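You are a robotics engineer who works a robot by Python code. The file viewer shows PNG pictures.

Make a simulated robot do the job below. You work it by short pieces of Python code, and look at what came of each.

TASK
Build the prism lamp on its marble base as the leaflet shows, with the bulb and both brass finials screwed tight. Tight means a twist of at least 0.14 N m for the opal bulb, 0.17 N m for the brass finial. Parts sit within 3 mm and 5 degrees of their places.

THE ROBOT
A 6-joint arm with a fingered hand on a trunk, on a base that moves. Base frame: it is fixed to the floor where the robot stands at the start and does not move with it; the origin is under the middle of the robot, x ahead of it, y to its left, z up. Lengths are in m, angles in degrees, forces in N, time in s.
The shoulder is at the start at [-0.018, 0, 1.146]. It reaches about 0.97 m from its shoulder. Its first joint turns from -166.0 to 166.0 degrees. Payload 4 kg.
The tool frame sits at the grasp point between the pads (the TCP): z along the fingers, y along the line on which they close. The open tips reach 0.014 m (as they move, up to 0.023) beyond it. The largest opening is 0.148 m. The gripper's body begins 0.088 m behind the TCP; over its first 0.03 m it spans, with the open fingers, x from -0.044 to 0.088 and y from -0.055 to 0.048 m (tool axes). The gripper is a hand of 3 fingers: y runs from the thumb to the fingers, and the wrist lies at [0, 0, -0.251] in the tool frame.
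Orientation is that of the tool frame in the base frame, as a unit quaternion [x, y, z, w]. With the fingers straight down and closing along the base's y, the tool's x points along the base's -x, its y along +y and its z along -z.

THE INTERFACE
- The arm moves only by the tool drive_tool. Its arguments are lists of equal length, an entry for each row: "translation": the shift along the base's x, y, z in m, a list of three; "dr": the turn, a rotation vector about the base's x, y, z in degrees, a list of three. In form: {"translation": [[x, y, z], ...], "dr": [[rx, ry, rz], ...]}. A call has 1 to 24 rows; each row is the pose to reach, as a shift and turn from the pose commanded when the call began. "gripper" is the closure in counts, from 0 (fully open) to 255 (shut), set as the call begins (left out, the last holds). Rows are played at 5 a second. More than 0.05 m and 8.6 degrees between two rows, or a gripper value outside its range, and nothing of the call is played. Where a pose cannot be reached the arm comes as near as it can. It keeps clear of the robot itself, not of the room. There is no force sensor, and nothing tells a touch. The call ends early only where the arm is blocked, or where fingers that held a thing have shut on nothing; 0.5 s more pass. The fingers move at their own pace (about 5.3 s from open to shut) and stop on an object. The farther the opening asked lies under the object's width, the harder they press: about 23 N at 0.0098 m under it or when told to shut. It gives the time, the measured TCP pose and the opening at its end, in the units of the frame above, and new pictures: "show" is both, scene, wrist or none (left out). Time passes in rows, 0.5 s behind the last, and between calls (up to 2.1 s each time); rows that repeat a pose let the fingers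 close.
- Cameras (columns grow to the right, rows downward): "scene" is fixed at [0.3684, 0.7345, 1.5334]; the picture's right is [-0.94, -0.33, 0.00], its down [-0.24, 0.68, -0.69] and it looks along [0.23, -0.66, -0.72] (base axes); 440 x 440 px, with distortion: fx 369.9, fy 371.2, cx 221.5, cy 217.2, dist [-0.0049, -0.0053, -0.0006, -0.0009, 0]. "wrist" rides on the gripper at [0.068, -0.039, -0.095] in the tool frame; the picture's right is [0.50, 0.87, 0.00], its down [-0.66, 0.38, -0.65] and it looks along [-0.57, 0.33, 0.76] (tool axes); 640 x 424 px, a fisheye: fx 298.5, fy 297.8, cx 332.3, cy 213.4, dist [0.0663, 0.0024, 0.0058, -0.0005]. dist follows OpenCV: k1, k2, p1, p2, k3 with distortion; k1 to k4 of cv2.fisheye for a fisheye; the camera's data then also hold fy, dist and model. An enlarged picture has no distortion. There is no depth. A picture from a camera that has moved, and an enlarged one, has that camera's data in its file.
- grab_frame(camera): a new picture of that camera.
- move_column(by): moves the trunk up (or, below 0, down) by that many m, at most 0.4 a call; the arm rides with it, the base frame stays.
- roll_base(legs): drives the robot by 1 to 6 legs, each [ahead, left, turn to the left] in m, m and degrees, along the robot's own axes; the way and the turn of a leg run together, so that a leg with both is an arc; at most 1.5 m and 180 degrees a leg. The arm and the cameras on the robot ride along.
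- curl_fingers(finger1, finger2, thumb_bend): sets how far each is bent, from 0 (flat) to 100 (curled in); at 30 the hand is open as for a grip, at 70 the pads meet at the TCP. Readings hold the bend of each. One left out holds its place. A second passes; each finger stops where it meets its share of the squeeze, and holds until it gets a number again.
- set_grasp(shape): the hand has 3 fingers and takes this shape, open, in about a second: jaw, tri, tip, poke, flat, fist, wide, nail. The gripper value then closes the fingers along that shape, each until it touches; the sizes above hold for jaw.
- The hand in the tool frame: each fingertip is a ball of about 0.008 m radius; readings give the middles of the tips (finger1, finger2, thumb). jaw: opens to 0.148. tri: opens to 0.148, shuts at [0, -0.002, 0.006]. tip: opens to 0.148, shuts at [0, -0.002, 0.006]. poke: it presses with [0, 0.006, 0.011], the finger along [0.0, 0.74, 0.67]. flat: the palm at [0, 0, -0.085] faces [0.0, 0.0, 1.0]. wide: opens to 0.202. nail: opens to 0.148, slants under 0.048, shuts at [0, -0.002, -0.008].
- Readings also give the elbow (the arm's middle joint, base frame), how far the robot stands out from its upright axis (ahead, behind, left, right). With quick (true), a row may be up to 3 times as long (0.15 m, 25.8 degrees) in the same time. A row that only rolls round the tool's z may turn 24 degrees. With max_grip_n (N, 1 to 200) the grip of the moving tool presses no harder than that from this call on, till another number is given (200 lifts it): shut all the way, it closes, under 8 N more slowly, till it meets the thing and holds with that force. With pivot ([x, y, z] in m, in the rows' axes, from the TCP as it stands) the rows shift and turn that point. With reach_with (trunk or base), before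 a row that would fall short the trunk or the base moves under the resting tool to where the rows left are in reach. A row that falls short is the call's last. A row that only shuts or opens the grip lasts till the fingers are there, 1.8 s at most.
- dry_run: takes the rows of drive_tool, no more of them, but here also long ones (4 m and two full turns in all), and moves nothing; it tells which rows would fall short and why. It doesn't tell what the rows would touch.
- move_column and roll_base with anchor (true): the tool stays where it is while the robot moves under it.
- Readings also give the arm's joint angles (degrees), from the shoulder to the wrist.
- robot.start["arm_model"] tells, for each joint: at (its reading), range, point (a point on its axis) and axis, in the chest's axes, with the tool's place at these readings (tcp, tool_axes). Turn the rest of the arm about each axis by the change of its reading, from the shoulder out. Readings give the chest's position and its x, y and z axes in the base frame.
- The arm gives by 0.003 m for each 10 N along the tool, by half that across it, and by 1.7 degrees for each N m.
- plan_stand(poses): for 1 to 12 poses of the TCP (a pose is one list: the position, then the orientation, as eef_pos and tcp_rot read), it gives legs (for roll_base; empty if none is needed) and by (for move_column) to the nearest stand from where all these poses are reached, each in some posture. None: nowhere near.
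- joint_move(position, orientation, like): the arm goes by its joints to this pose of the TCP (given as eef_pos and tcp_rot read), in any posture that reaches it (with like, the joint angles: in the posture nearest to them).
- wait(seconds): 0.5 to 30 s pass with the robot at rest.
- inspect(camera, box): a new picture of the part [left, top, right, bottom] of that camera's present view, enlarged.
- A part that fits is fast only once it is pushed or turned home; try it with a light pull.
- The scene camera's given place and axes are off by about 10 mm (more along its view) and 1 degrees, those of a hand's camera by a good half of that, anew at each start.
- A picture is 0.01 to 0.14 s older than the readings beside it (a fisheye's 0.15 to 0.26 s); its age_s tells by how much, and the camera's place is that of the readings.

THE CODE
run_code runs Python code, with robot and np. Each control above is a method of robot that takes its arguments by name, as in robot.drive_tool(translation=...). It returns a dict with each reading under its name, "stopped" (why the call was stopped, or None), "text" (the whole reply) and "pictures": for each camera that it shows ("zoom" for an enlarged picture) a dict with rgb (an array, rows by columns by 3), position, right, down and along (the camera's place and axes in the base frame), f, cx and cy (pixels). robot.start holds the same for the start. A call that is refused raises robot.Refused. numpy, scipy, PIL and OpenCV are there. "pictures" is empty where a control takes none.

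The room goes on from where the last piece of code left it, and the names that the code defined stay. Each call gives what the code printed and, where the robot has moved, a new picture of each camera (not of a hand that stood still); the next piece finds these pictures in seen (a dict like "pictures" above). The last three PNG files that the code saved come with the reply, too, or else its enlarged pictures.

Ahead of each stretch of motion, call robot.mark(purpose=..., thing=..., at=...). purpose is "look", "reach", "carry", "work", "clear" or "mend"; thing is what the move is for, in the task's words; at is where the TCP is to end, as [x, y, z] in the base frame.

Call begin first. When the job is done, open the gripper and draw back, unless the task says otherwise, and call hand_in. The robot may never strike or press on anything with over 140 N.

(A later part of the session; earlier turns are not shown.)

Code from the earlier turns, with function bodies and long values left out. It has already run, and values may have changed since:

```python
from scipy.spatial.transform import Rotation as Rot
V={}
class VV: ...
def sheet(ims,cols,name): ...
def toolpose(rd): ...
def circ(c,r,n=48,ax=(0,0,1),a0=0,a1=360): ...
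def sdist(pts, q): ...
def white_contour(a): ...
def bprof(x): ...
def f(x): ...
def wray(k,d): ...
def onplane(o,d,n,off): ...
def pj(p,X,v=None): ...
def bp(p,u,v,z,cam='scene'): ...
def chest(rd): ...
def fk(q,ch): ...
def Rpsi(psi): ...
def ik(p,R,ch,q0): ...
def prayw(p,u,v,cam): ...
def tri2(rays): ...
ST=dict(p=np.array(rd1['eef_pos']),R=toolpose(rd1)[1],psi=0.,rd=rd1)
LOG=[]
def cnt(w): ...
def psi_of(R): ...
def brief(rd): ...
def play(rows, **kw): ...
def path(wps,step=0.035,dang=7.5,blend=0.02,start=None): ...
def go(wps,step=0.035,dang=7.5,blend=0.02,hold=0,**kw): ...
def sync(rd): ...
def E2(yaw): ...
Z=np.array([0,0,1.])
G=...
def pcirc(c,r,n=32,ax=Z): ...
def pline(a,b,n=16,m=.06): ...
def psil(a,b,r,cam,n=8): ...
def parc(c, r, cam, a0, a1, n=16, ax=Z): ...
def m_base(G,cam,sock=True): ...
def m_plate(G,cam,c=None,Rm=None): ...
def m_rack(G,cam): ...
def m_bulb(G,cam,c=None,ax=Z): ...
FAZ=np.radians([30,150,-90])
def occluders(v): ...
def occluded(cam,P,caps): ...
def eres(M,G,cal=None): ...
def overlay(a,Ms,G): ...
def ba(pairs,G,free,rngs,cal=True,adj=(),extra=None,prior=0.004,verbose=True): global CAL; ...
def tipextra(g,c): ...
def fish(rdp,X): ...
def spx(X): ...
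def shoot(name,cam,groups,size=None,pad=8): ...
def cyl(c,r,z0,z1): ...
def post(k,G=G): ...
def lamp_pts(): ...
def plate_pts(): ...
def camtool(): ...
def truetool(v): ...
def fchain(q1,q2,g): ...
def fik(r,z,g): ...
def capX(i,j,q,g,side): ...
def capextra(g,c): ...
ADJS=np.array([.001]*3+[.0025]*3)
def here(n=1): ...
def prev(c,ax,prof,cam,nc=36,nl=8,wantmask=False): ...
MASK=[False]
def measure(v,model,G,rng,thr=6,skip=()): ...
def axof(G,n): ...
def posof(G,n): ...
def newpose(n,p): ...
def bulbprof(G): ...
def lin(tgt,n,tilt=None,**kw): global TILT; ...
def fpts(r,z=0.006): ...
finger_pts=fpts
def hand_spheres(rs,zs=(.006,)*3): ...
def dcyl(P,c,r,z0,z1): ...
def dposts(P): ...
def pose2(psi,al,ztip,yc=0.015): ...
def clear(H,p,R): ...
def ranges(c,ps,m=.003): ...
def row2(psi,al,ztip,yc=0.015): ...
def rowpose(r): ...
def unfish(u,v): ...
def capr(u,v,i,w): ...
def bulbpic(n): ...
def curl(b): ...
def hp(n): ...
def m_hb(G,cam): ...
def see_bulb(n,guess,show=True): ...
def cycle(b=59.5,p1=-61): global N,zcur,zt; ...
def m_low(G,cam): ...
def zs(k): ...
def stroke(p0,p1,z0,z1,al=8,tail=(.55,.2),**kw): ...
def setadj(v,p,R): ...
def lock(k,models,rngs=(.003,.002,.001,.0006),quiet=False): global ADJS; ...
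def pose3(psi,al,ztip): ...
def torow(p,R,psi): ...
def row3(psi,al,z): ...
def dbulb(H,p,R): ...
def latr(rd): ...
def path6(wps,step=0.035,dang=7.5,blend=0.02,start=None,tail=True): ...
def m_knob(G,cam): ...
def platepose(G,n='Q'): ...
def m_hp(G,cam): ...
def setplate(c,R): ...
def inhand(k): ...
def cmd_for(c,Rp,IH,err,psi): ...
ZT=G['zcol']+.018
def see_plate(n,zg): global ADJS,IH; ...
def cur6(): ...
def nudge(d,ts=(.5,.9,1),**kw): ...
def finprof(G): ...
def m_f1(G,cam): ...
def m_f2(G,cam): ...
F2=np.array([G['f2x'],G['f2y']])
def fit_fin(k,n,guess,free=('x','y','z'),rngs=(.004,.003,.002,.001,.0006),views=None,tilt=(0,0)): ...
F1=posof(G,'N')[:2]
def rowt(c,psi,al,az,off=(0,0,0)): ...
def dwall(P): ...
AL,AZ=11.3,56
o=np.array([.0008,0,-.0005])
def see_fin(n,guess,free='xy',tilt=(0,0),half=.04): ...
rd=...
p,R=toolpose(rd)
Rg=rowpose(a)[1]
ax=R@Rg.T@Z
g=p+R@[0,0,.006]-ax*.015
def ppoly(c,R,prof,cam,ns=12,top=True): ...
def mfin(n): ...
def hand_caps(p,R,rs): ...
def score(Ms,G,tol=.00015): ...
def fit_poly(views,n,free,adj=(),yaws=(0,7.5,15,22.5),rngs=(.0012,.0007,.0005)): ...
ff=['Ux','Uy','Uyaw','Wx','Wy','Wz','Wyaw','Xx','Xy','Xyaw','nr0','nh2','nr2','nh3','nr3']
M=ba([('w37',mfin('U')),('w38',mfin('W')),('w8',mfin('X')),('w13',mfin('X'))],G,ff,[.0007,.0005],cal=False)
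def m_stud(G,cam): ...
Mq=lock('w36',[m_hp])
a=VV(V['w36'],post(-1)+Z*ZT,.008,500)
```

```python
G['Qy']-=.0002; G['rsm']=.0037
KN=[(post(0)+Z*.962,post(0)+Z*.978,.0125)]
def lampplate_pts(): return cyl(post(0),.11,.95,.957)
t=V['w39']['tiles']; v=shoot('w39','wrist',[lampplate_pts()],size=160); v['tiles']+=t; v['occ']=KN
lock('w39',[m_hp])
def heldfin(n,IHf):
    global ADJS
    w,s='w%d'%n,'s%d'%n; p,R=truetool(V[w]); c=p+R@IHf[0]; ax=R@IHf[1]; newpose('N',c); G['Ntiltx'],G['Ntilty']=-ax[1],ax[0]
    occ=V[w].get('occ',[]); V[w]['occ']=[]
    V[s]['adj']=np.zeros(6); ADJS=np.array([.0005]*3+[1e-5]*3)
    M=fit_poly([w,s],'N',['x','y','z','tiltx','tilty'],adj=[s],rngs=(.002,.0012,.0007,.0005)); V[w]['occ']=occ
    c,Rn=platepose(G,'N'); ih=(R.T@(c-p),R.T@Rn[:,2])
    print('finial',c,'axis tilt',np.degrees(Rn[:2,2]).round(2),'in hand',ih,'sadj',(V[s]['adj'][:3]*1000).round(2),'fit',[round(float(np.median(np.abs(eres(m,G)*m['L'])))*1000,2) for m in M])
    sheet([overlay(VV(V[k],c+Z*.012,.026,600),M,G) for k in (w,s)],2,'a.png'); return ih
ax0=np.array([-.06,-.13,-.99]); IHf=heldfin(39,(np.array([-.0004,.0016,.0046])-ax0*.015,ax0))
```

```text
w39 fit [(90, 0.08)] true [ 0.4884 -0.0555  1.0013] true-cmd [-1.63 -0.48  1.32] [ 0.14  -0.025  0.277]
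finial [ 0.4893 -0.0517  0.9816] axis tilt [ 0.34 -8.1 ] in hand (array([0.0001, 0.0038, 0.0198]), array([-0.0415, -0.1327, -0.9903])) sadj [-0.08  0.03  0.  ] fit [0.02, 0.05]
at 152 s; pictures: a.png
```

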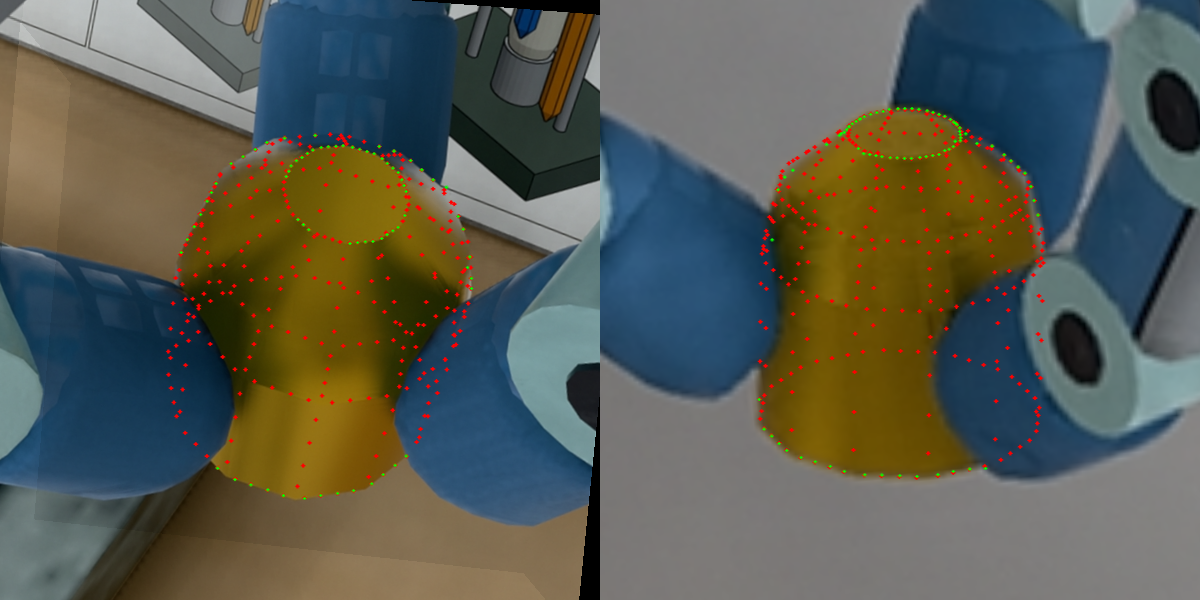

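```python
ZP=G['zcol']+.008
def align(a,b):
    v=np.cross(a,b); s=np.linalg.norm(v); return Rot.from_rotvec(v/max(s,1e-12)*np.arctan2(s,a@b)).as_matrix()
def pose_h(c,psi,ih):
    R=Rpsi(psi)@align(ih[1],np.array([0,0,-1.])); return np.array(c)-R@ih[0],R
def row_h(c,psi,ih,err):
    p,R=pose_h(c,psi,ih); return torow(p-err[0],Rot.from_rotvec(-err[1]).as_matrix()@R,psi)
def dknob(H,p,R): return float((dcyl(H[0]@R.T+p,posof(G,'Q'),.01,ZP,ZP+.0258)-H[1]).min())
Hf=hand_spheres([.0178,.0176,.016])
for b in (.008,.006): print(b,[(p,round(dknob(Hf,*pose_h(post(-1)+Z*(ZP+b),p,IHf))*1000,1)) for p in range(70,-200,-10)])
e0=[np.array([-.0014,.0001,.0012]),np.radians([-.1,0,.3])]
t=row_h(post(-1)+Z*(ZT+.006),30,IHf,e0); print(t)
rows=path6([list(np.array(t)+[-.01,-.015,.018,0,0,0]),t],step=.025,dang=7,blend=.015); print(np.array(rows).round(3))
rd=play(rows)
def look_fin(n,ih):
    p,R=toolpose(ST['rd']); c=p+R@ih[0]
    t=shoot('w%d'%n,'wrist',[cyl(c,.016,c[2],c[2]+.028)],size=120)['tiles']
    v=shoot('w%d'%n,'wrist',[lampplate_pts()],size=200); v['tiles']+=t; v['occ']=KN+[(c+Z*.006,c+Z*.018,.015)]
    shoot('s%d'%n,'scene',[cyl(c,.02,c[2],c[2]+.03)])
    lock('w%d'%n,[m_hp]); return heldfin(n,ih)
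IHf=look_fin(40,IHf); print('off',(posof(G,'N')-post(-1)-Z*ZT)*1000)
```

```text
0.008 [(70, 5.4), (60, 3.1), (50, 2.6), (40, 4.0), (30, 7.1), (20, 11.5), (10, 16.5), (0, 21.8), (-10, 24.9), (-20, 19.1), (-30, 13.4), (-40, 8.0), (-50, 3.4), (-60, 0.4), (-70, -0.4), (-80, 1.1), (-90, 4.6), (-100, 9.5), (-110, 15.0), (-120, 20.5), (-130, 23.6), (-140, 19.5), (-150, 15.3), (-160, 11.3), (-170, 8.5), (-180, 7.0), (-190, 7.0)]
0.006 [(70, 4.4), (60, 1.9), (50, 1.3), (40, 2.9), (30, 6.2), (20, 10.8), (10, 15.9), (0, 21.4), (-10, 24.6), (-20, 18.8), (-30, 13.0), (-40, 7.4), (-50, 2.6), (-60, -0.6), (-70, -1.6), (-80, 0.1), (-90, 3.9), (-100, 9.0), (-110, 14.6), (-120, 20.5), (-130, 23.3), (-140, 19.0), (-150, 14.3), (-160, 10.1), (-170, 7.0), (-180, 5.4), (-190, 5.4)]
[np.float64(0.5611552753150695), np.float64(0.060889894054526675), np.float64(0.9915804382493886), np.float64(29.694871238709695), np.float64(-5.346103888094112), np.float64(-5.853452406159832)]
[[  0.494  -0.048   1.001 -11.92   -0.368  -0.403]
 [  0.502  -0.035   1.002  -6.101  -1.064  -1.165]
 [  0.512  -0.019   1.003   0.744  -1.883  -2.062]
 [  0.521  -0.004   1.005   7.59   -2.702  -2.958]
 [  0.53    0.011   1.006  14.435  -3.521  -3.855]
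 [  0.54    0.027   1.008  21.28   -4.34   -4.751]
 [  0.549   0.043   1.009  28.126  -5.158  -5.648]
 [  0.557   0.055   0.999  29.695  -5.346  -5.853]
 [  0.56    0.06    0.993  29.695  -5.346  -5.853]
 [  0.561   0.061   0.992  29.695  -5.346  -5.853]]
t 154.1 pos [0.561  0.0605 0.9924] err [-0.2 -0.4  0.8] rot err [ 0.02 -0.05  0.27] psi 29.7 w 0.0191 q [-1.7, 12.2, 0.0, 123.1, -10.2, 32.9, -110.0]  
w40 fit [(100, 0.05)] true [0.5595 0.0603 0.9939] true-cmd [-1.65 -0.54  2.28] [-0.139  0.027  0.396]
finial [0.5597 0.0617 0.9737] axis tilt [0.04 0.23] in hand (array([-0.    ,  0.0038,  0.0198]), array([-0.0433, -0.13  , -0.9906])) sadj [0.12 0.03 0.07] fit [0.01, 0.07]
off [-0.1648 -0.6054  6.9996]
at 154 s; pictures: scene, wrist, a.png
```

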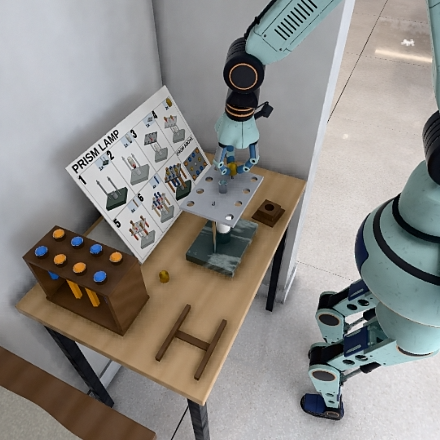

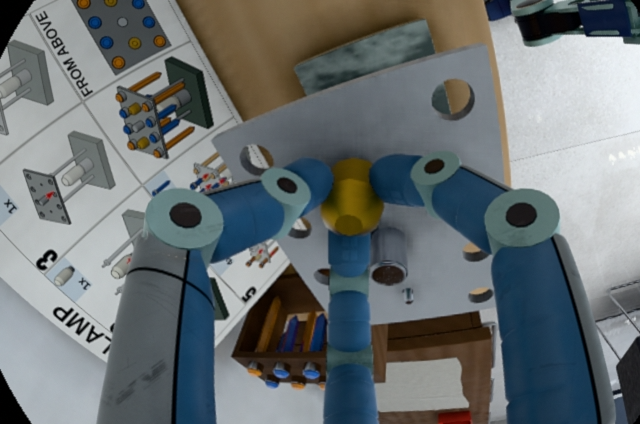

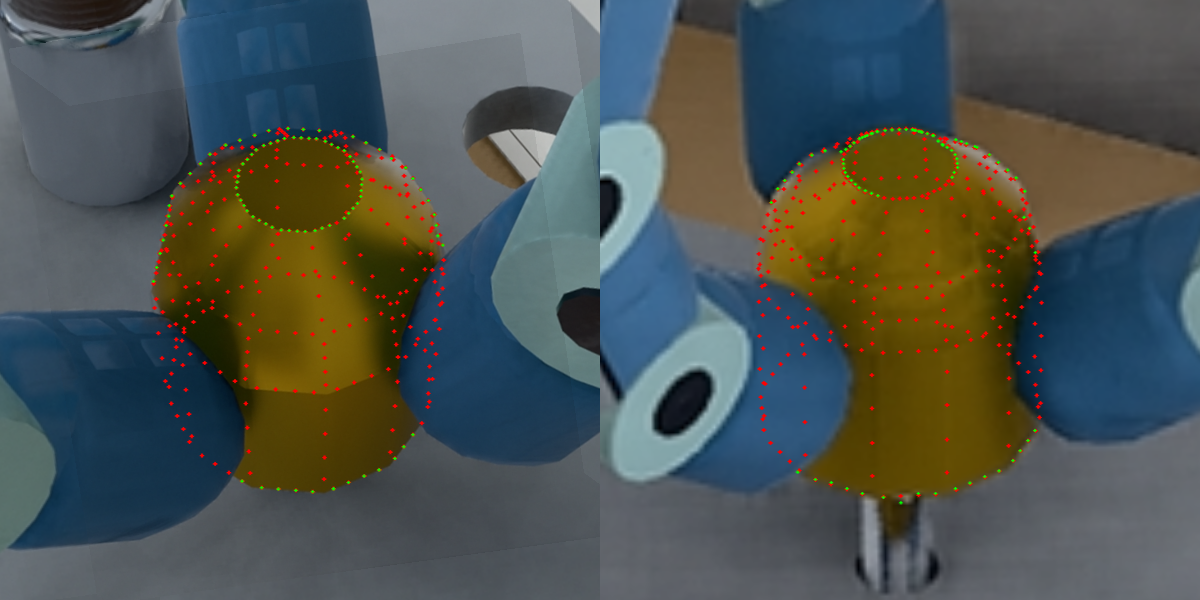

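```python
a=cur6(); a[:2]+=[.0002,.0004]
rd=play([list(a-[0,0,d,0,0,0]) for d in (.002,.005,.0075,.0098,.0112,.0115)]); print(latr(rd))
IHf=look_fin(41,IHf); print('off',(posof(G,'N')-post(-1)-Z*ZT)*1000)
```

```text
t 155.3 pos [0.5599 0.0608 0.9806] err [-1.5 -0.5  0.5] rot err [ 0.13 -0.02  0.28] psi 29.7 w 0.019 q [-1.7, 13.7, 0.0, 123.6, -10.7, 31.1, -109.4]  
('rad', array([17.8, 17.6, 15. ]), 'lat', array([-0.1, -0.8,  0.1]), 'z', array([6.4, 5.4, 5.1]))
w41 fit [(96, 0.06)] true [0.5599 0.0604 0.9828] true-cmd [-1.46 -0.88  2.71] [-0.09  -0.002  0.382]
finial [0.56   0.0618 0.9629] axis tilt [ 0.15 -0.11] in hand (array([0.0001, 0.0038, 0.0196]), array([-0.0429, -0.1355, -0.9899])) sadj [ 0.39 -0.99  1.29] fit [0.03, 0.06]
off [ 0.131  -0.5116 -3.8533]
at 155 s; pictures: scene, wrist, a.png
```

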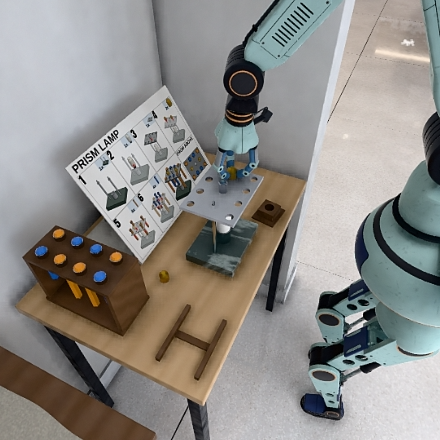

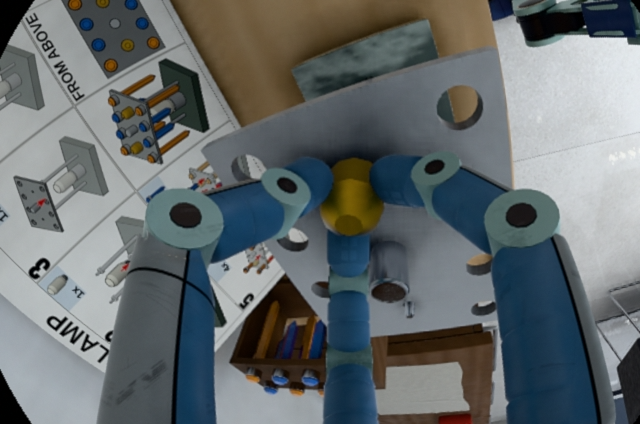

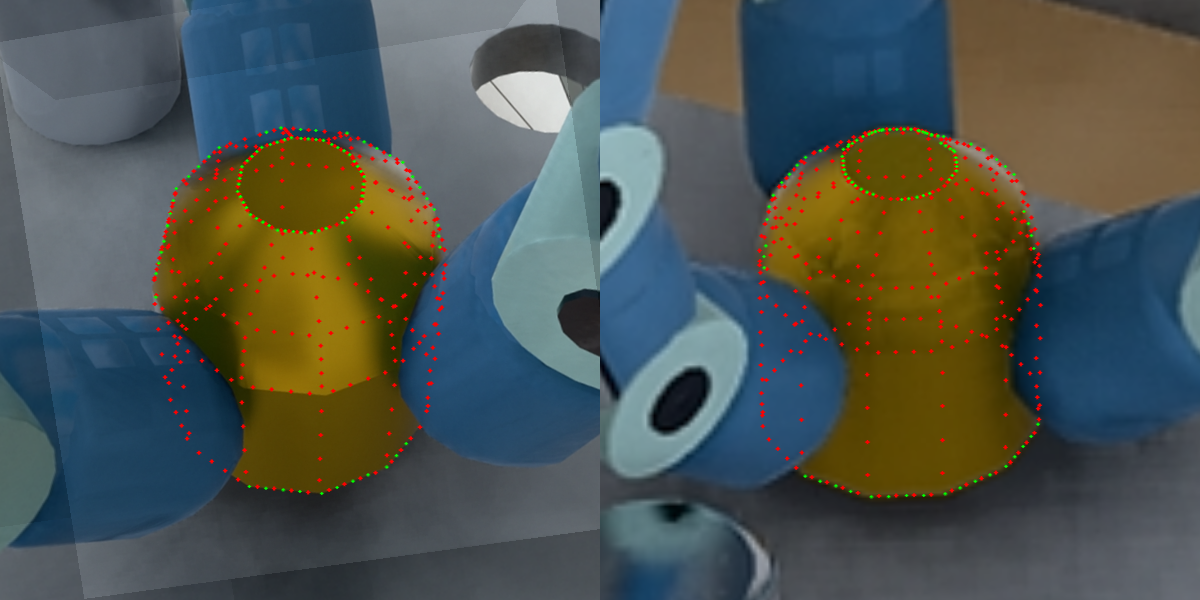

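```python
def check_plate(name='sx'):
    shoot(name,'scene',[lampplate_pts()]); V[name]['occ']=KN; g=dict(G); M=ba([(name,m_hp)],g,['Qx','Qy','Qyaw','Qtiltx','Qtilty'],[.002,.001,.0006],cal=False,verbose=False)
    print('plate moved mm',round((g['Qx']-G['Qx'])*1000,2),round((g['Qy']-G['Qy'])*1000-.2,2),'deg yaw,tx,ty',np.degrees([g[k]-G[k] for k in ['Qyaw','Qtiltx','Qtilty']]).round(2),int(M[0]['good'].sum())); return g
check_plate()
print([(k,V[k]['tiles'][0]['age_s']) for k in ['w40','s40','w41','s41']])
print([(round(l[2]['t'],1)) for l in LOG[-8:]])
```

```text
plate moved mm 0.01 -0.04 deg yaw,tx,ty [ 0.07 -0.04 -0.15] 171
[('w40', 0.177), ('s40', 0.1), ('w41', 0.158), ('s41', 0.081)]
[140.3, 144.3, 146.3, 147.5, 148.7, 151.6, 154.1, 155.3]
at 155 s; pictures: 815_zoom.png, 816_zoom.png, 817_zoom.png
```

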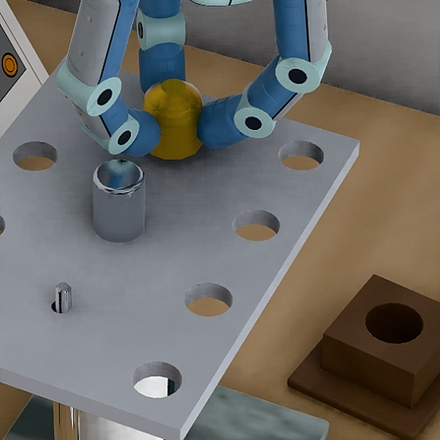

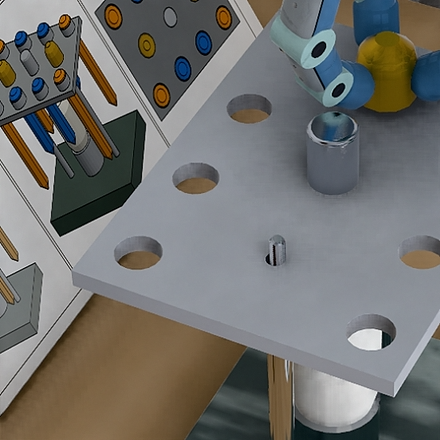

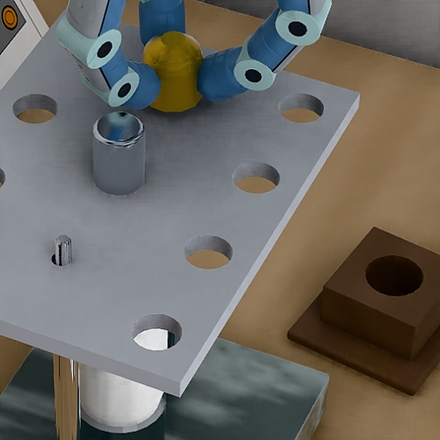

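```python
def settle():
    ST['rd']=robot.wait(seconds=0.5); return ST['rd']
rd=settle(); brief(rd); IHf=look_fin(42,IHf); print('off',(posof(G,'N')-post(-1)-Z*ZT)*1000)
```

```text
t 155.8 pos [0.5599 0.0607 0.9808] err [-1.5 -0.6  0.7] rot err [ 0.02 -0.05  0.27] psi 29.7 w 0.019 q [-1.7, 13.7, 0.0, 123.6, -10.7, 31.0, -109.4]  
w42 fit [(101, 0.06)] true [0.5596 0.0606 0.9812] true-cmd [-1.75 -0.7   1.09] [-0.103  0.04   0.405]
finial [0.5596 0.062  0.9611] axis tilt [0.17 0.19] in hand (array([0.0001, 0.0039, 0.0198]), array([-0.0451, -0.1311, -0.9903])) sadj [ 0.08 -0.27  0.32] fit [0.01, 0.07]
off [-0.1795 -0.3041 -5.614 ]
at 156 s; pictures: scene, wrist, a.png
```

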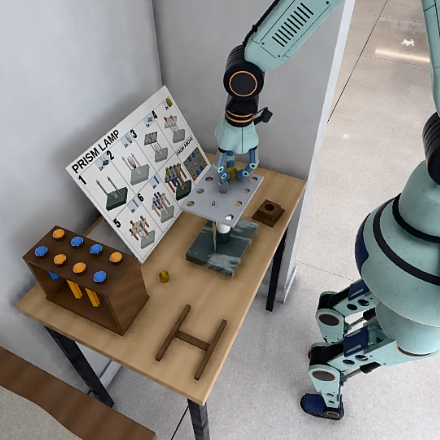

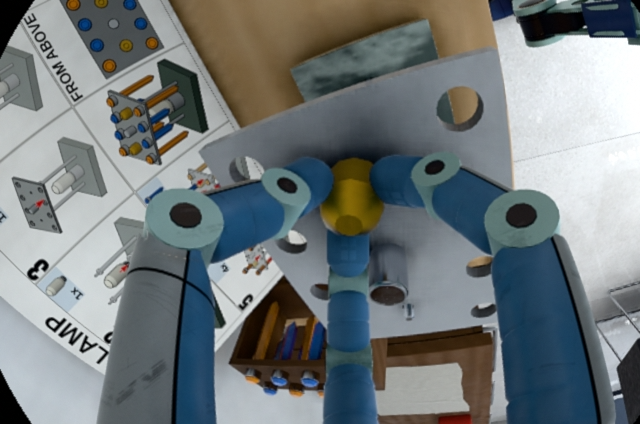

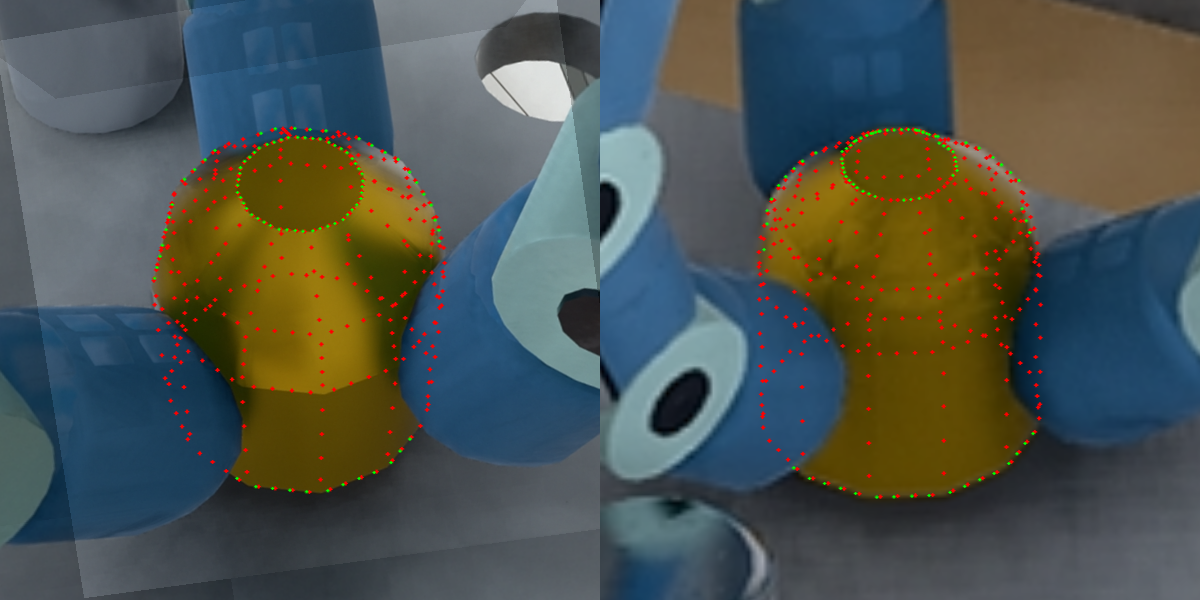

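```python
robot.mark(purpose='work',thing='brass finial',at=list(post(-1)[:2])+[0.979])
e1=[np.array([-.0017,-.0005,.0011]),np.radians([-.1,.04,.35])]
rows=[row_h(post(-1)+Z*(ZP+b),p,IHf,e1) for b,p in [(.0027,30),(.0012,27)]+[(.0012,p) for p in np.linspace(19,-40,8)]]
print([round(dknob(Hf,rowpose(r)[0]+e1[0],rowpose(r)[1])*1000,1) for r in rows])
rd=play(rows); rd=settle(); print(latr(rd))
IHf2=look_fin(43,IHf); print('off',(posof(G,'N')-post(-1)-Z*ZP)*1000)
```

```text
[5.3, 6.2, 10.3, 14.9, 19.7, 24.5, 21.6, 16.4, 11.1, 6.0]
t 158.3 pos [0.5593 0.0611 0.9797] err [-0.8 -1.3  2.8] rot err [-0.06 -0.    0.36] psi -40.4 w 0.019 q [-3.0, 18.1, 0.0, 116.3, -11.1, 43.0, -38.6]  
('rad', array([17.1, 17.6, 16.1]), 'lat', array([-0.4, -0.8,  0.1]), 'z', array([4.5, 5.4, 5.8]))
w43 fit [(138, 0.06)] true [0.5585 0.0623 0.98  ] true-cmd [-1.56 -0.12  3.16] [-0.119  0.186  0.372]
finial [0.5596 0.0623 0.9608] axis tilt [0.31 0.04] in hand (array([-0.    ,  0.0032,  0.019 ]), array([-0.0471, -0.129 , -0.9905])) sadj [-0.01 -0.2   0.22] fit [0.02, 0.07]
off [-0.237  -0.0884  4.0677]
at 159 s; pictures: scene, wrist, a.png
```

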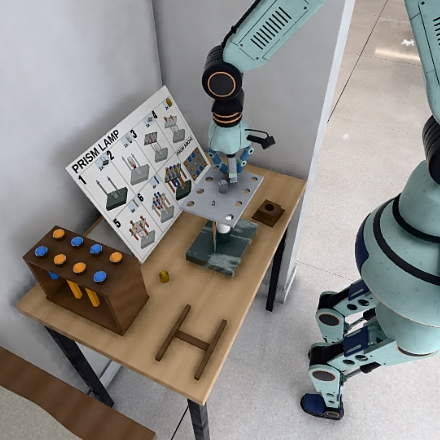

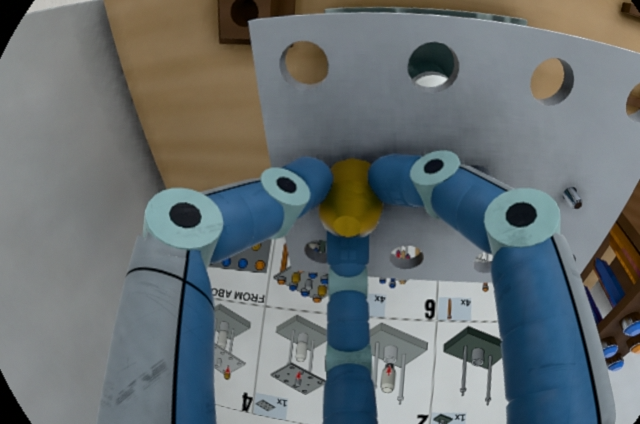

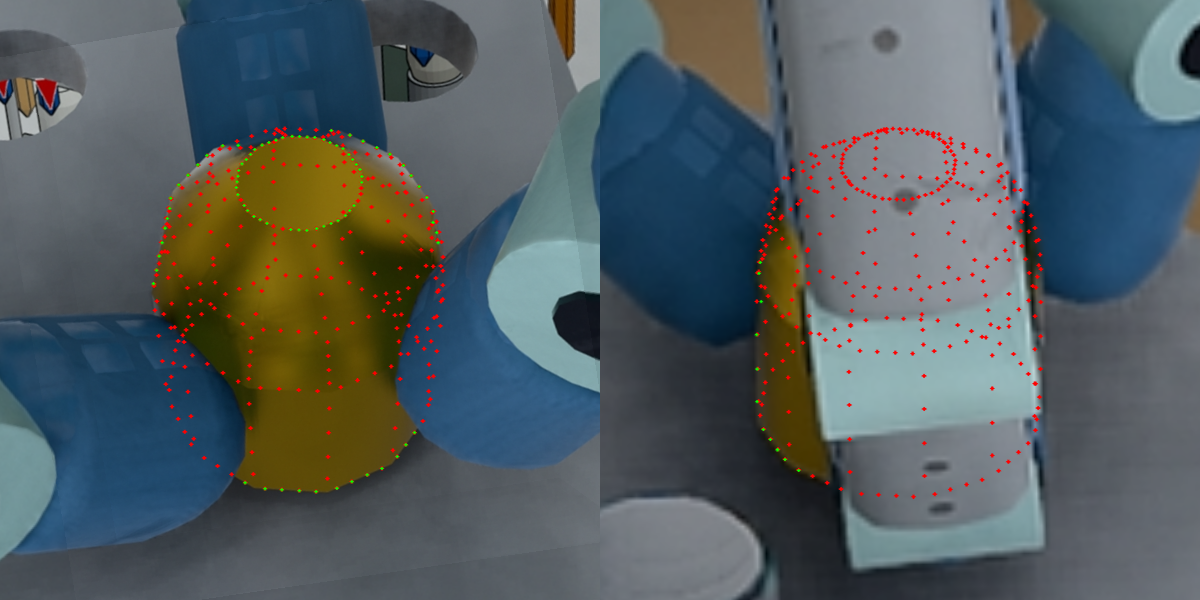

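```python
EF=[np.array([-.0015,-.0002,.0011]),np.radians([-.1,.1,.3])]
def rowf(k,h,psi): return list(post(k)+Z*(ZP+h+.006)-EF[0])+[psi]+list(-np.degrees(EF[1][:2]))
for r in (.016,.0172,.022):
    H=hand_spheres([r]*3); print(r,[(h,round(dknob(H,post(-1)+Z*(ZP+h+.006),Rpsi(52.7))*1000,1)) for h in (.02,.021,.022,.023,.026,.028)])
rd=play([list(cur6()+[0,0,.002,0,0,0])],gripper=cnt(.031)); print(latr(rd))
a=cur6(); b=np.array(rowf(-1,.028,-26))
rows=[list(a+(b-a)*t) for t in (.5,1)]+[rowf(-1,.028,p) for p in np.linspace(-26,70,6)[1:]]+[rowf(-1,.023,78)]
H=hand_spheres([.023]*3); print([round(dknob(H,rowpose(r)[0]+EF[0],rowpose(r)[1])*1000,1) for r in rows])
rd=play(rows,gripper=cnt(.029)); print(latr(rd))
rd=play([rows[-1]],gripper=255,max_grip_n=14); print(latr(rd))
N=44
def fin_on(k,b,show=True):
    global N
    n=N; N+=1; c=post(k)+Z*(ZP+b); w,s='w%d'%n,'s%d'%n
    t=shoot(w,'wrist',[cyl(c,.016,c[2],c[2]+.028)],size=120)['tiles']
    v=shoot(w,'wrist',[lampplate_pts()],size=200); v['tiles']+=t; v['occ']=KN+[(post(j)+Z*(ZP+.008),post(j)+Z*(ZP+.02),.015) for j in (1,-1)]
    shoot(s,'scene',[cyl(c,.02,c[2],c[2]+.03)]); lock(w,[m_hp]); v['occ']=[]
    newpose('N',c); M=fit_poly([w],'N','xyz',rngs=(.0015,.0008,.0005)); off=(posof(G,'N')-post(k)-Z*ZP)*1000
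    p,R=truetool(v); print('FINIAL off mm',off.round(2),'yaw mod30 %.1f'%(np.degrees(G['Nyaw'])%30),'rel hand %.1f'%((np.degrees(G['Nyaw'])-psi_of(R))%30),'fit',round(float(np.median(np.abs(eres(M[0],G)*M[0]['L'])))*1000,2))
    if show: sheet([overlay(VV(V[kk],c+Z*.012,hh,600),M,G) for kk,hh in ((w,.026),(s,.045))],2,'a.png')
    return off[2]/1000
bz=fin_on(-1,.004)
```

```text
0.016 [(0.02, 2.2), (0.021, 2.9), (0.022, 3.6), (0.023, 4.3), (0.026, 6.7), (0.028, 8.3)]
0.0172 [(0.02, 1.4), (0.021, 2.1), (0.022, 2.8), (0.023, 3.6), (0.026, 6.0), (0.028, 7.8)]
0.022 [(0.02, -1.2), (0.021, -0.3), (0.022, 0.7), (0.023, 1.4), (0.026, 3.7), (0.028, 5.2)]
t 159.4 pos [0.5593 0.0612 0.9801] err [-0.8 -1.2  1.2] rot err [-0.05 -0.    0.4 ] psi -40.4 w 0.0232 q [-3.0, 18.0, 0.0, 116.3, -11.1, 43.2, -38.6]  
('rad', array([19.5, 19.7, 18.9]), 'lat', array([-0.3,  0.6,  0.3]), 'z', array([6.3, 4.8, 6.3]))
[11.1, 16.9, 25.1, 16.7, 8.5, 4.7, 7.1, 7.2]
t 161.5 pos [0.5616 0.0622 0.9851] err [ 0.3 -0.4  0.5] rot err [-0.05 -0.15  0.39] psi 78.0 w 0.0288 q [1.4, 15.9, 0.0, 118.2, 0.3, 39.5, -170.0]  
('rad', array([22.6, 22. , 22.2]), 'lat', array([ 0.8, -0.2,  0.1]), 'z', array([6.2, 5. , 5.5]))
t 162.7 pos [0.5613 0.0624 0.9853] err [-0.  -0.2  0.7] rot err [-0.03  0.01  0.14] psi 78.0 w 0.0211 q [1.3, 15.8, 0.0, 118.3, 0.3, 39.5, -169.8]  
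('rad', array([18.2, 17.6, 17.3]), 'lat', array([-0.9,  0.1,  0.1]), 'z', array([5.9, 4.7, 4.7]))
w44 fit [(68, 0.05)] true [0.5608 0.0616 0.986 ] true-cmd [-0.55 -0.93  1.37] [-0.294 -0.118  0.159]
FINIAL off mm [-0.15 -0.27  4.27] yaw mod30 25.6 rel hand 7.4 fit 0.03
at 163 s; pictures: scene, wrist, a.png
```

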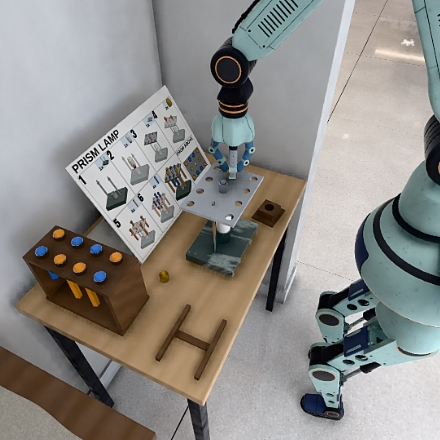

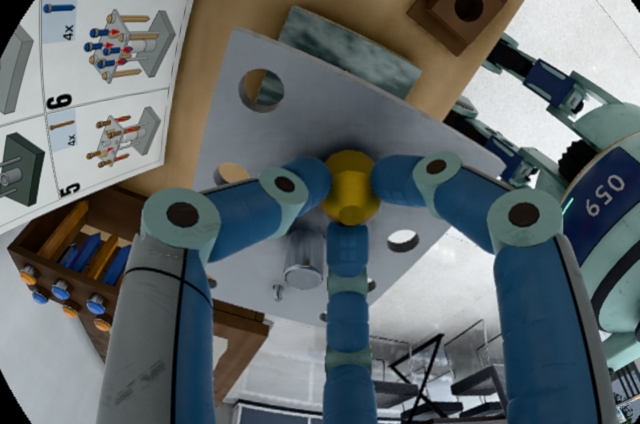

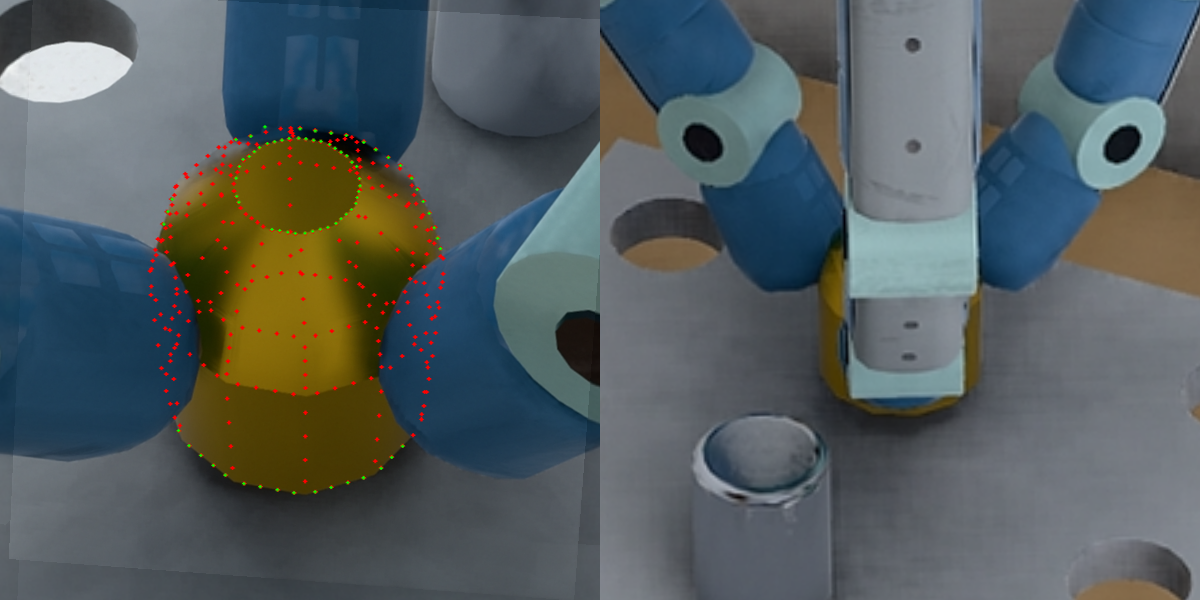

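```python
EF[0]=np.array([-.0012,-.0003,.0012])
def spin(k,p0,p1,h0,h1,**kw):
    n=int(np.ceil((abs(p1-p0)-12-12)/23.5)); w=np.r_[12,np.full(n,(abs(p1-p0)-24)/n),12]; t=np.cumsum(w)/w.sum()
    a=cur6(); rows=[list(np.r_[a[:2],a[2]+(h1-h0)*s,p0+(p1-p0)*s,a[4:]]) for s in t]
    return play(rows,**kw)
print(spin(-1,78,-258,.023,.0215,dry=True)['text'])
rd=spin(-1,78,-258,.023,.0215); rd=settle(); print(latr(rd)); bz=fin_on(-1,.0033)
```

```text
would fall short: row 9, 10, 11, 12, 13, 14, 15, 16 (row 9: joint 6 at its end (1 is at the shoulder); short by 0.001 m and 166.0 degrees; another posture of the arm reaches the last pose; with reach_with the robot looks for a place from which the rows are in reach)
fingertips at the last pose, as now bent (base frame): [[0.555, 0.045, 0.978], [0.549, 0.075, 0.979], [0.577, 0.066, 0.979]]
t 166.3 pos [0.5611 0.0627 0.9846] err [-0.2  0.1  1.5] rot err [ 0.34 -0.26  0.09] psi -258.0 w 0.021 q [1.5, 15.8, 0.0, 118.5, 0.8, 39.1, 165.9]  
('rad', array([17.6, 16.8, 16.2]), 'lat', array([-0.2,  0.6,  0.2]), 'z', array([5.4, 6. , 5.6]))
w45 fit [(123, 0.05)] true [0.5608 0.0621 0.9855] true-cmd [-0.49 -0.4   2.41] [ 0.084 -0.367  0.24 ]
FINIAL off mm [-0.02 -0.26  3.4 ] yaw mod30 20.6 rel hand 8.4 fit 0.02
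at 167 s; pictures: scene, wrist, a.png
```

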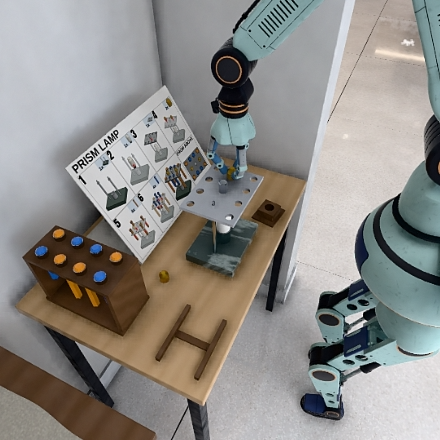

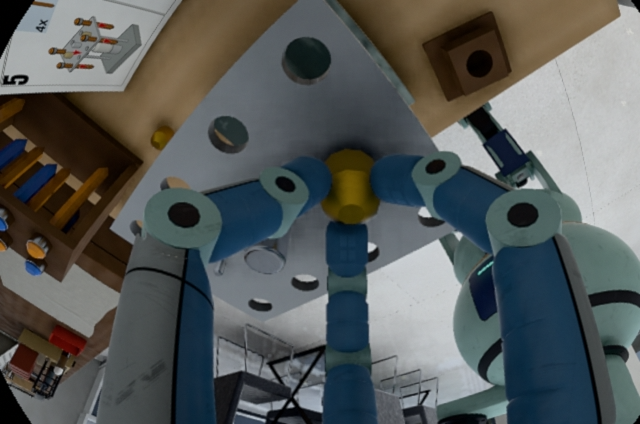

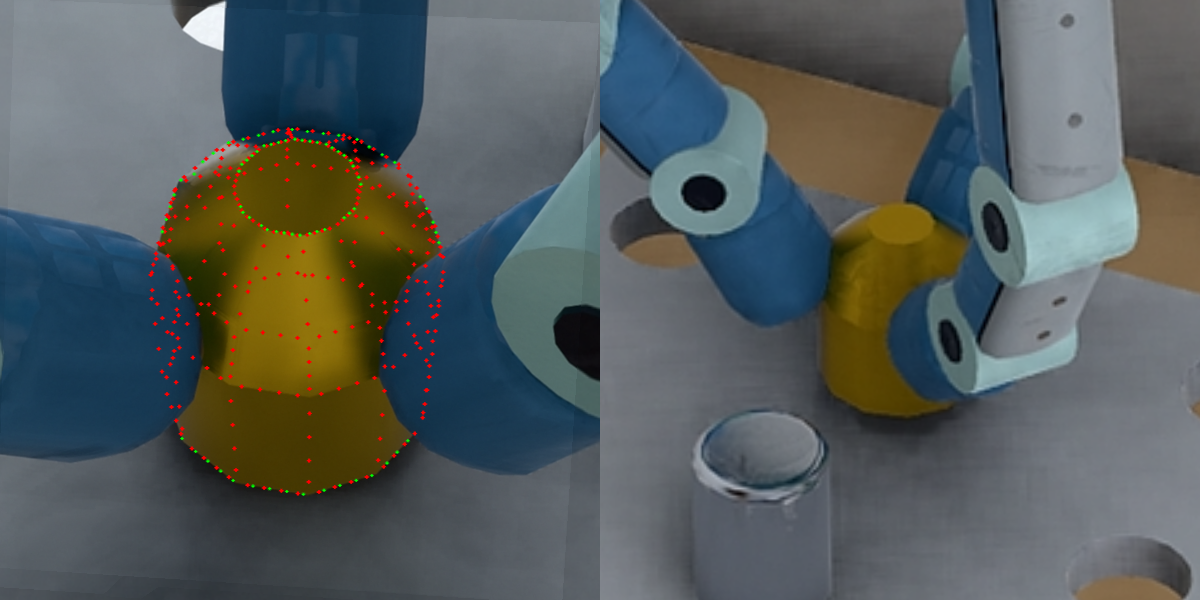

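```python
def rewind(k,p1,h,grip=14):
    a=cur6(); rd=play([list(a)],gripper=cnt(.030)); p0=a[3]
    n=int(np.ceil((p1-p0-16)/23.5))
    rows=[rowf(k,.028,p) for p in np.linspace(p0+8,p1-8,n+1)]+[rowf(k,h,p1)]
    rd=play(rows); assert not rd['stopped']
    rd=play([rows[-1]],gripper=255,max_grip_n=grip); print(latr(rd)); assert rd['width']>.012
for i in range(2):
    h=.022; rewind(-1,78,h); rd=spin(-1,78,-260,h,h-.0012); assert not rd['stopped']; rd=settle(); print(latr(rd)); b0=bz; bz=fin_on(-1,bz-.0009)
    if b0-bz<.0006: break
```

```text
t 167.9 pos [0.5614 0.0636 0.9838] err [0.1 1.  0.7] rot err [ 0.26 -0.19  0.34] psi -258.0 w 0.0297 q [1.5, 15.8, 0.0, 118.5, 0.8, 39.1, 165.7]  
t 171.5 pos [0.5614 0.064  0.9839] err [0.4 1.3 0.4] rot err [-0.26  0.12  0.39] psi 78.0 w 0.0302 q [1.1, 15.9, 0.0, 118.3, 0.1, 39.5, -169.6]  
t 172.8 pos [0.5612 0.0638 0.9841] err [0.2 1.1 0.6] rot err [-0.19  0.03  0.07] psi 78.0 w 0.0204 q [1.1, 15.8, 0.0, 118.4, 0.0, 39.4, -169.2]  
('rad', array([18.9, 17.5, 16.2]), 'lat', array([ 0.1,  1.1, -0.3]), 'z', array([6.1, 5. , 5.9]))
t 176.5 pos [0.5613 0.0625 0.9842] err [ 0.3 -0.2  1.9] rot err [-0.16 -0.15  0.14] psi -260.0 w 0.0204 q [1.3, 15.9, 0.0, 118.6, 0.2, 39.0, 168.5]  
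('rad', array([17.2, 17.5, 17.1]), 'lat', array([0.8, 1.1, 0.3]), 'z', array([6.5, 5. , 4.6]))
w46 fit [(111, 0.04)] true [0.5602 0.0619 0.9845] true-cmd [-0.86 -0.77  2.14] [-0.284 -0.412  0.134]
FINIAL off mm [-0.12 -0.26  2.41] yaw mod30 12.3 rel hand 2.1 fit 0.03
t 178.2 pos [0.561  0.0627 0.9835] err [-0.   0.   1.2] rot err [-0.23 -0.24  0.39] psi -260.0 w 0.0297 q [1.3, 16.0, 0.0, 118.7, 0.2, 38.9, 168.2]  
t 181.9 pos [0.561  0.0634 0.9831] err [-0.   0.7 -0.4] rot err [ 0.13 -0.01  0.55] psi 78.0 w 0.0301 q [1.3, 15.9, 0.0, 118.4, 0.6, 39.2, -170.3]  
t 183.2 pos [0.5606 0.0634 0.9831] err [-0.4  0.7 -0.4] rot err [ 0.13 -0.01  0.23] psi 78.0 w 0.0212 q [1.3, 15.9, 0.0, 118.5, 0.6, 39.3, -170.1]  
('rad', array([18.6, 15.2, 17. ]), 'lat', array([ 0.1,  0.5, -0.6]), 'z', array([5.2, 6.2, 5.2]))
t 186.8 pos [0.5594 0.0627 0.9833] err [-1.6  0.   1. ] rot err [-0.03  0.19 -0.02] psi -260.0 w 0.0215 q [1.3, 16.0, 0.0, 118.5, 0.3, 39.3, 168.5]  
('rad', array([17. , 15.2, 17. ]), 'lat', array([-0.8,  0.5, -0.6]), 'z', array([5.3, 6.2, 5.2]))
w47 fit [(114, 0.04)] true [0.5597 0.0624 0.9838] true-cmd [-1.28 -0.3   1.45] [-0.199 -0.059  0.064]
FINIAL off mm [-0.03 -0.29  1.54] yaw mod30 6.4 rel hand 26.3 fit 0.02
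at 187 s; pictures: scene, wrist, a.png
```

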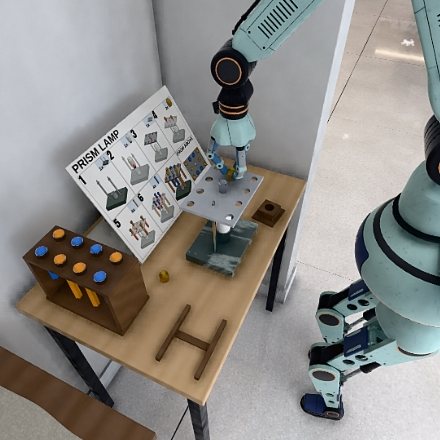

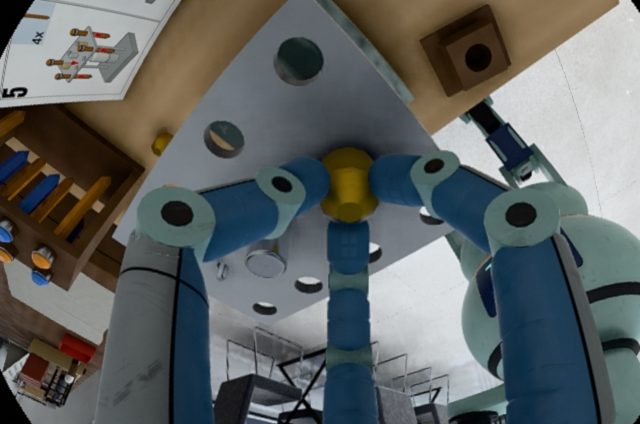

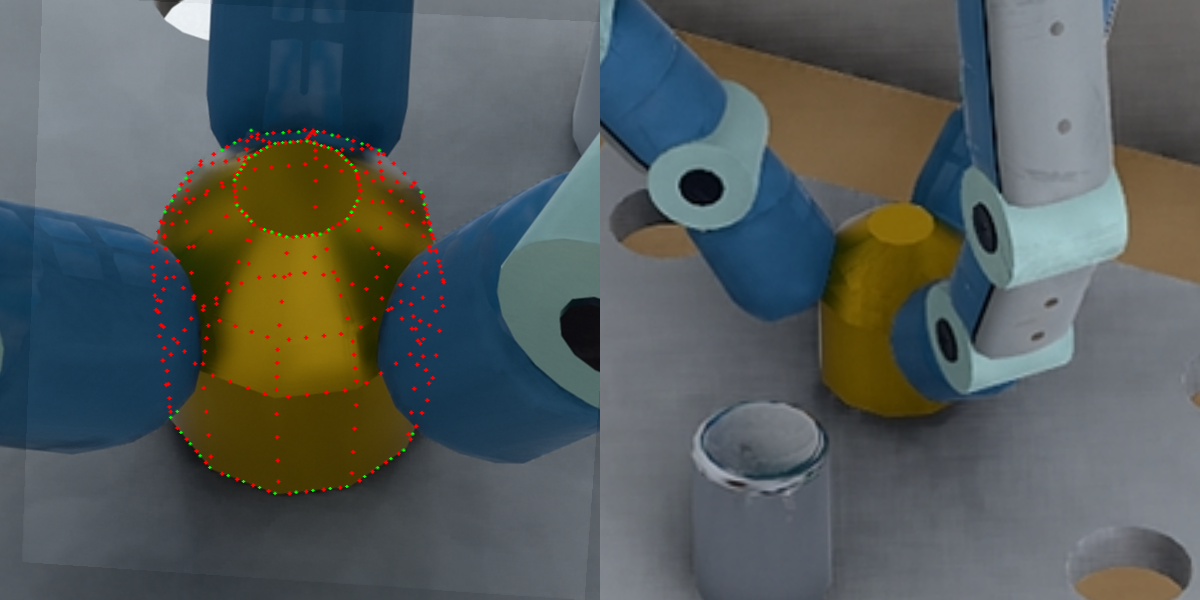

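```python
h=.0215; rewind(-1,78,h); rd=spin(-1,78,-260,h,h-.0011); assert not rd['stopped']; rd=settle(); print(latr(rd)); b0=bz; bz=fin_on(-1,bz-.0009)
```

```text
t 188.6 pos [0.5621 0.0624 0.9823] err [ 1.1 -0.3 -0. ] rot err [-0.1  0.1  0.3] psi -260.0 w 0.0291 q [1.3, 16.1, 0.0, 118.4, 0.4, 39.2, 168.2]  
t 192.4 pos [0.56   0.0615 0.9845] err [-1.  -1.2  1.5] rot err [-0.19  0.03  0.39] psi 78.0 w 0.0288 q [1.1, 16.0, 0.0, 118.3, 0.1, 39.3, -169.5]  
t 193.5 pos [0.5598 0.0615 0.9845] err [-1.2 -1.2  1.5] rot err [-0.28 -0.04  0.23] psi 78.0 w 0.0195 q [1.1, 16.0, 0.0, 118.3, 0.0, 39.4, -169.3]  
('rad', array([18.1, 15.8, 16.9]), 'lat', array([-0.1,  0.2, -0.1]), 'z', array([6.4, 4.5, 5.2]))
t 197.3 pos [0.5607 0.0636 0.9836] err [-0.3  0.9  1.7] rot err [ 0.08 -0.05 -0.02] psi -260.0 w 0.0202 q [1.3, 16.0, 0.0, 118.5, 0.5, 39.0, 168.3]  
('rad', array([17. , 15.8, 15.3]), 'lat', array([0. , 0.2, 1.1]), 'z', array([6.4, 4.5, 5.2]))
w48 fit [(111, 0.04)] true [0.5602 0.0626 0.9835] true-cmd [-0.79 -0.1   1.62] [-0.1   -0.25   0.035]
FINIAL off mm [-0.16 -0.22  0.46] yaw mod30 29.9 rel hand 19.9 fit 0.03
at 198 s; pictures: scene, wrist, a.png
```

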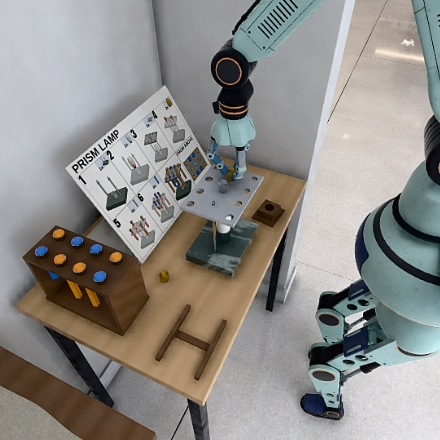

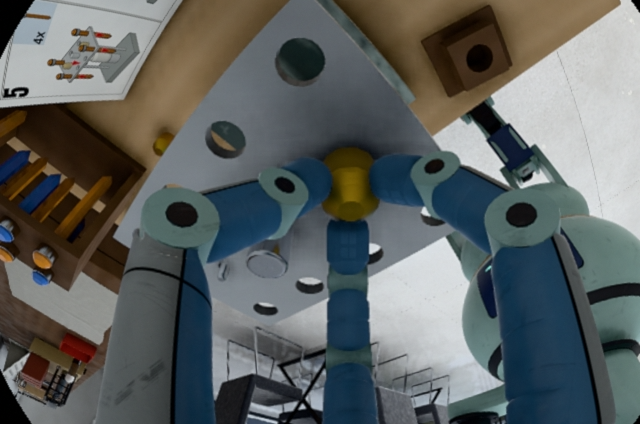

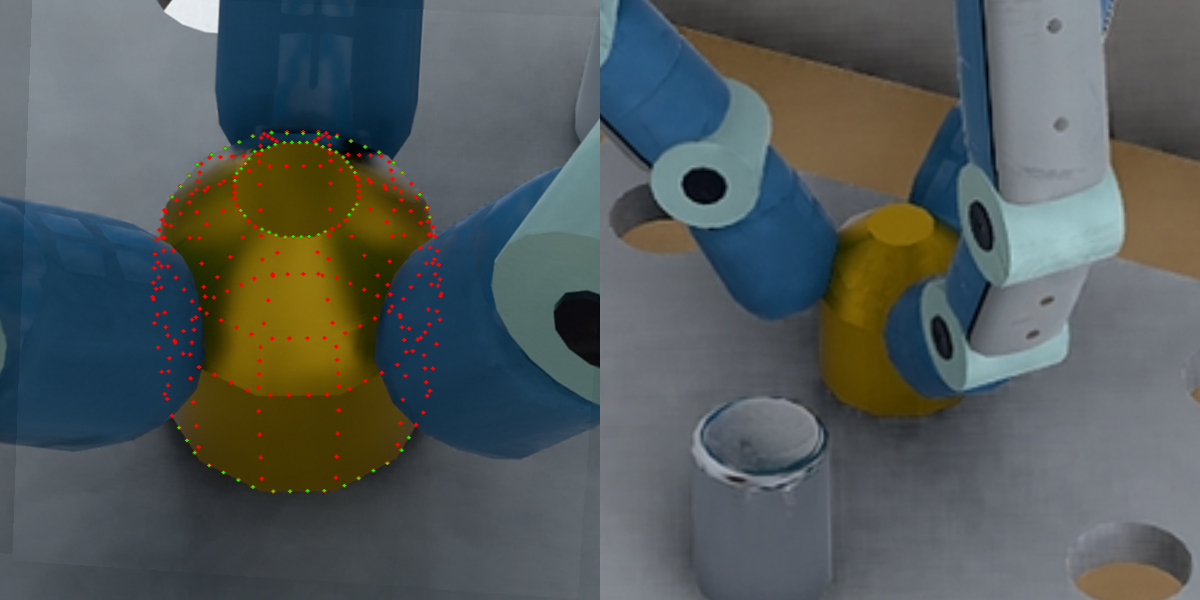

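```python
h=.0205; rewind(-1,78,h,23); rd=spin(-1,78,-110,h,h-.0005); assert not rd['stopped']; print(latr(rd)); rd=settle(); print(latr(rd)); bz=fin_on(-1,.0001)
```

```text
t 199.0 pos [0.5595 0.0618 0.9828] err [-1.5 -0.9  0.9] rot err [-0.09 -0.06  0.3 ] psi -260.0 w 0.0298 q [1.4, 16.1, 0.0, 118.5, 0.4, 39.1, 168.0]  
t 202.6 pos [0.5603 0.0616 0.9818] err [-0.7 -1.1 -0.2] rot err [-0.17  0.19  0.3 ] psi 78.0 w 0.0294 q [1.2, 16.2, 0.0, 118.4, 0.0, 39.1, -169.5]  
t 203.7 pos [0.5603 0.0616 0.9822] err [-0.7 -1.1  0.2] rot err [-0.19  0.03  0.07] psi 78.0 w 0.0194 q [1.2, 16.1, 0.0, 118.4, 0.1, 39.1, -169.3]  
('rad', array([18.2, 16.1, 16.2]), 'lat', array([0.5, 0.3, 0.2]), 'z', array([4.9, 5.1, 5.1]))
t 206.0 pos [0.5585 0.0646 0.9812] err [-2.5  1.9 -0.3] rot err [0.33 0.68 0.21] psi -110.0 w 0.0169 q [1.1, 16.3, 0.0, 118.4, 0.7, 39.6, 18.2]  
('rad', array([ 4.7,  8.9, 12.8]), 'lat', array([-10.5, -15.4,   0.2]), 'z', array([-0.1, -0.2,  4.7]))
('rad', array([ 4.7,  5.7, 12.8]), 'lat', array([-10.5, -16.7,   0.2]), 'z', array([-0.1, -0.1,  4.7]))
w49 fit [(97, 0.06)] true [0.5576 0.0664 0.9822] true-cmd [-3.44  3.74  0.65] [ 0.384  0.806 -0.166]
FINIAL off mm [-0.09 -0.14  0.21] yaw mod30 0.4 rel hand 20.6 fit 0.02
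at 206 s; pictures: scene, wrist, a.png
```

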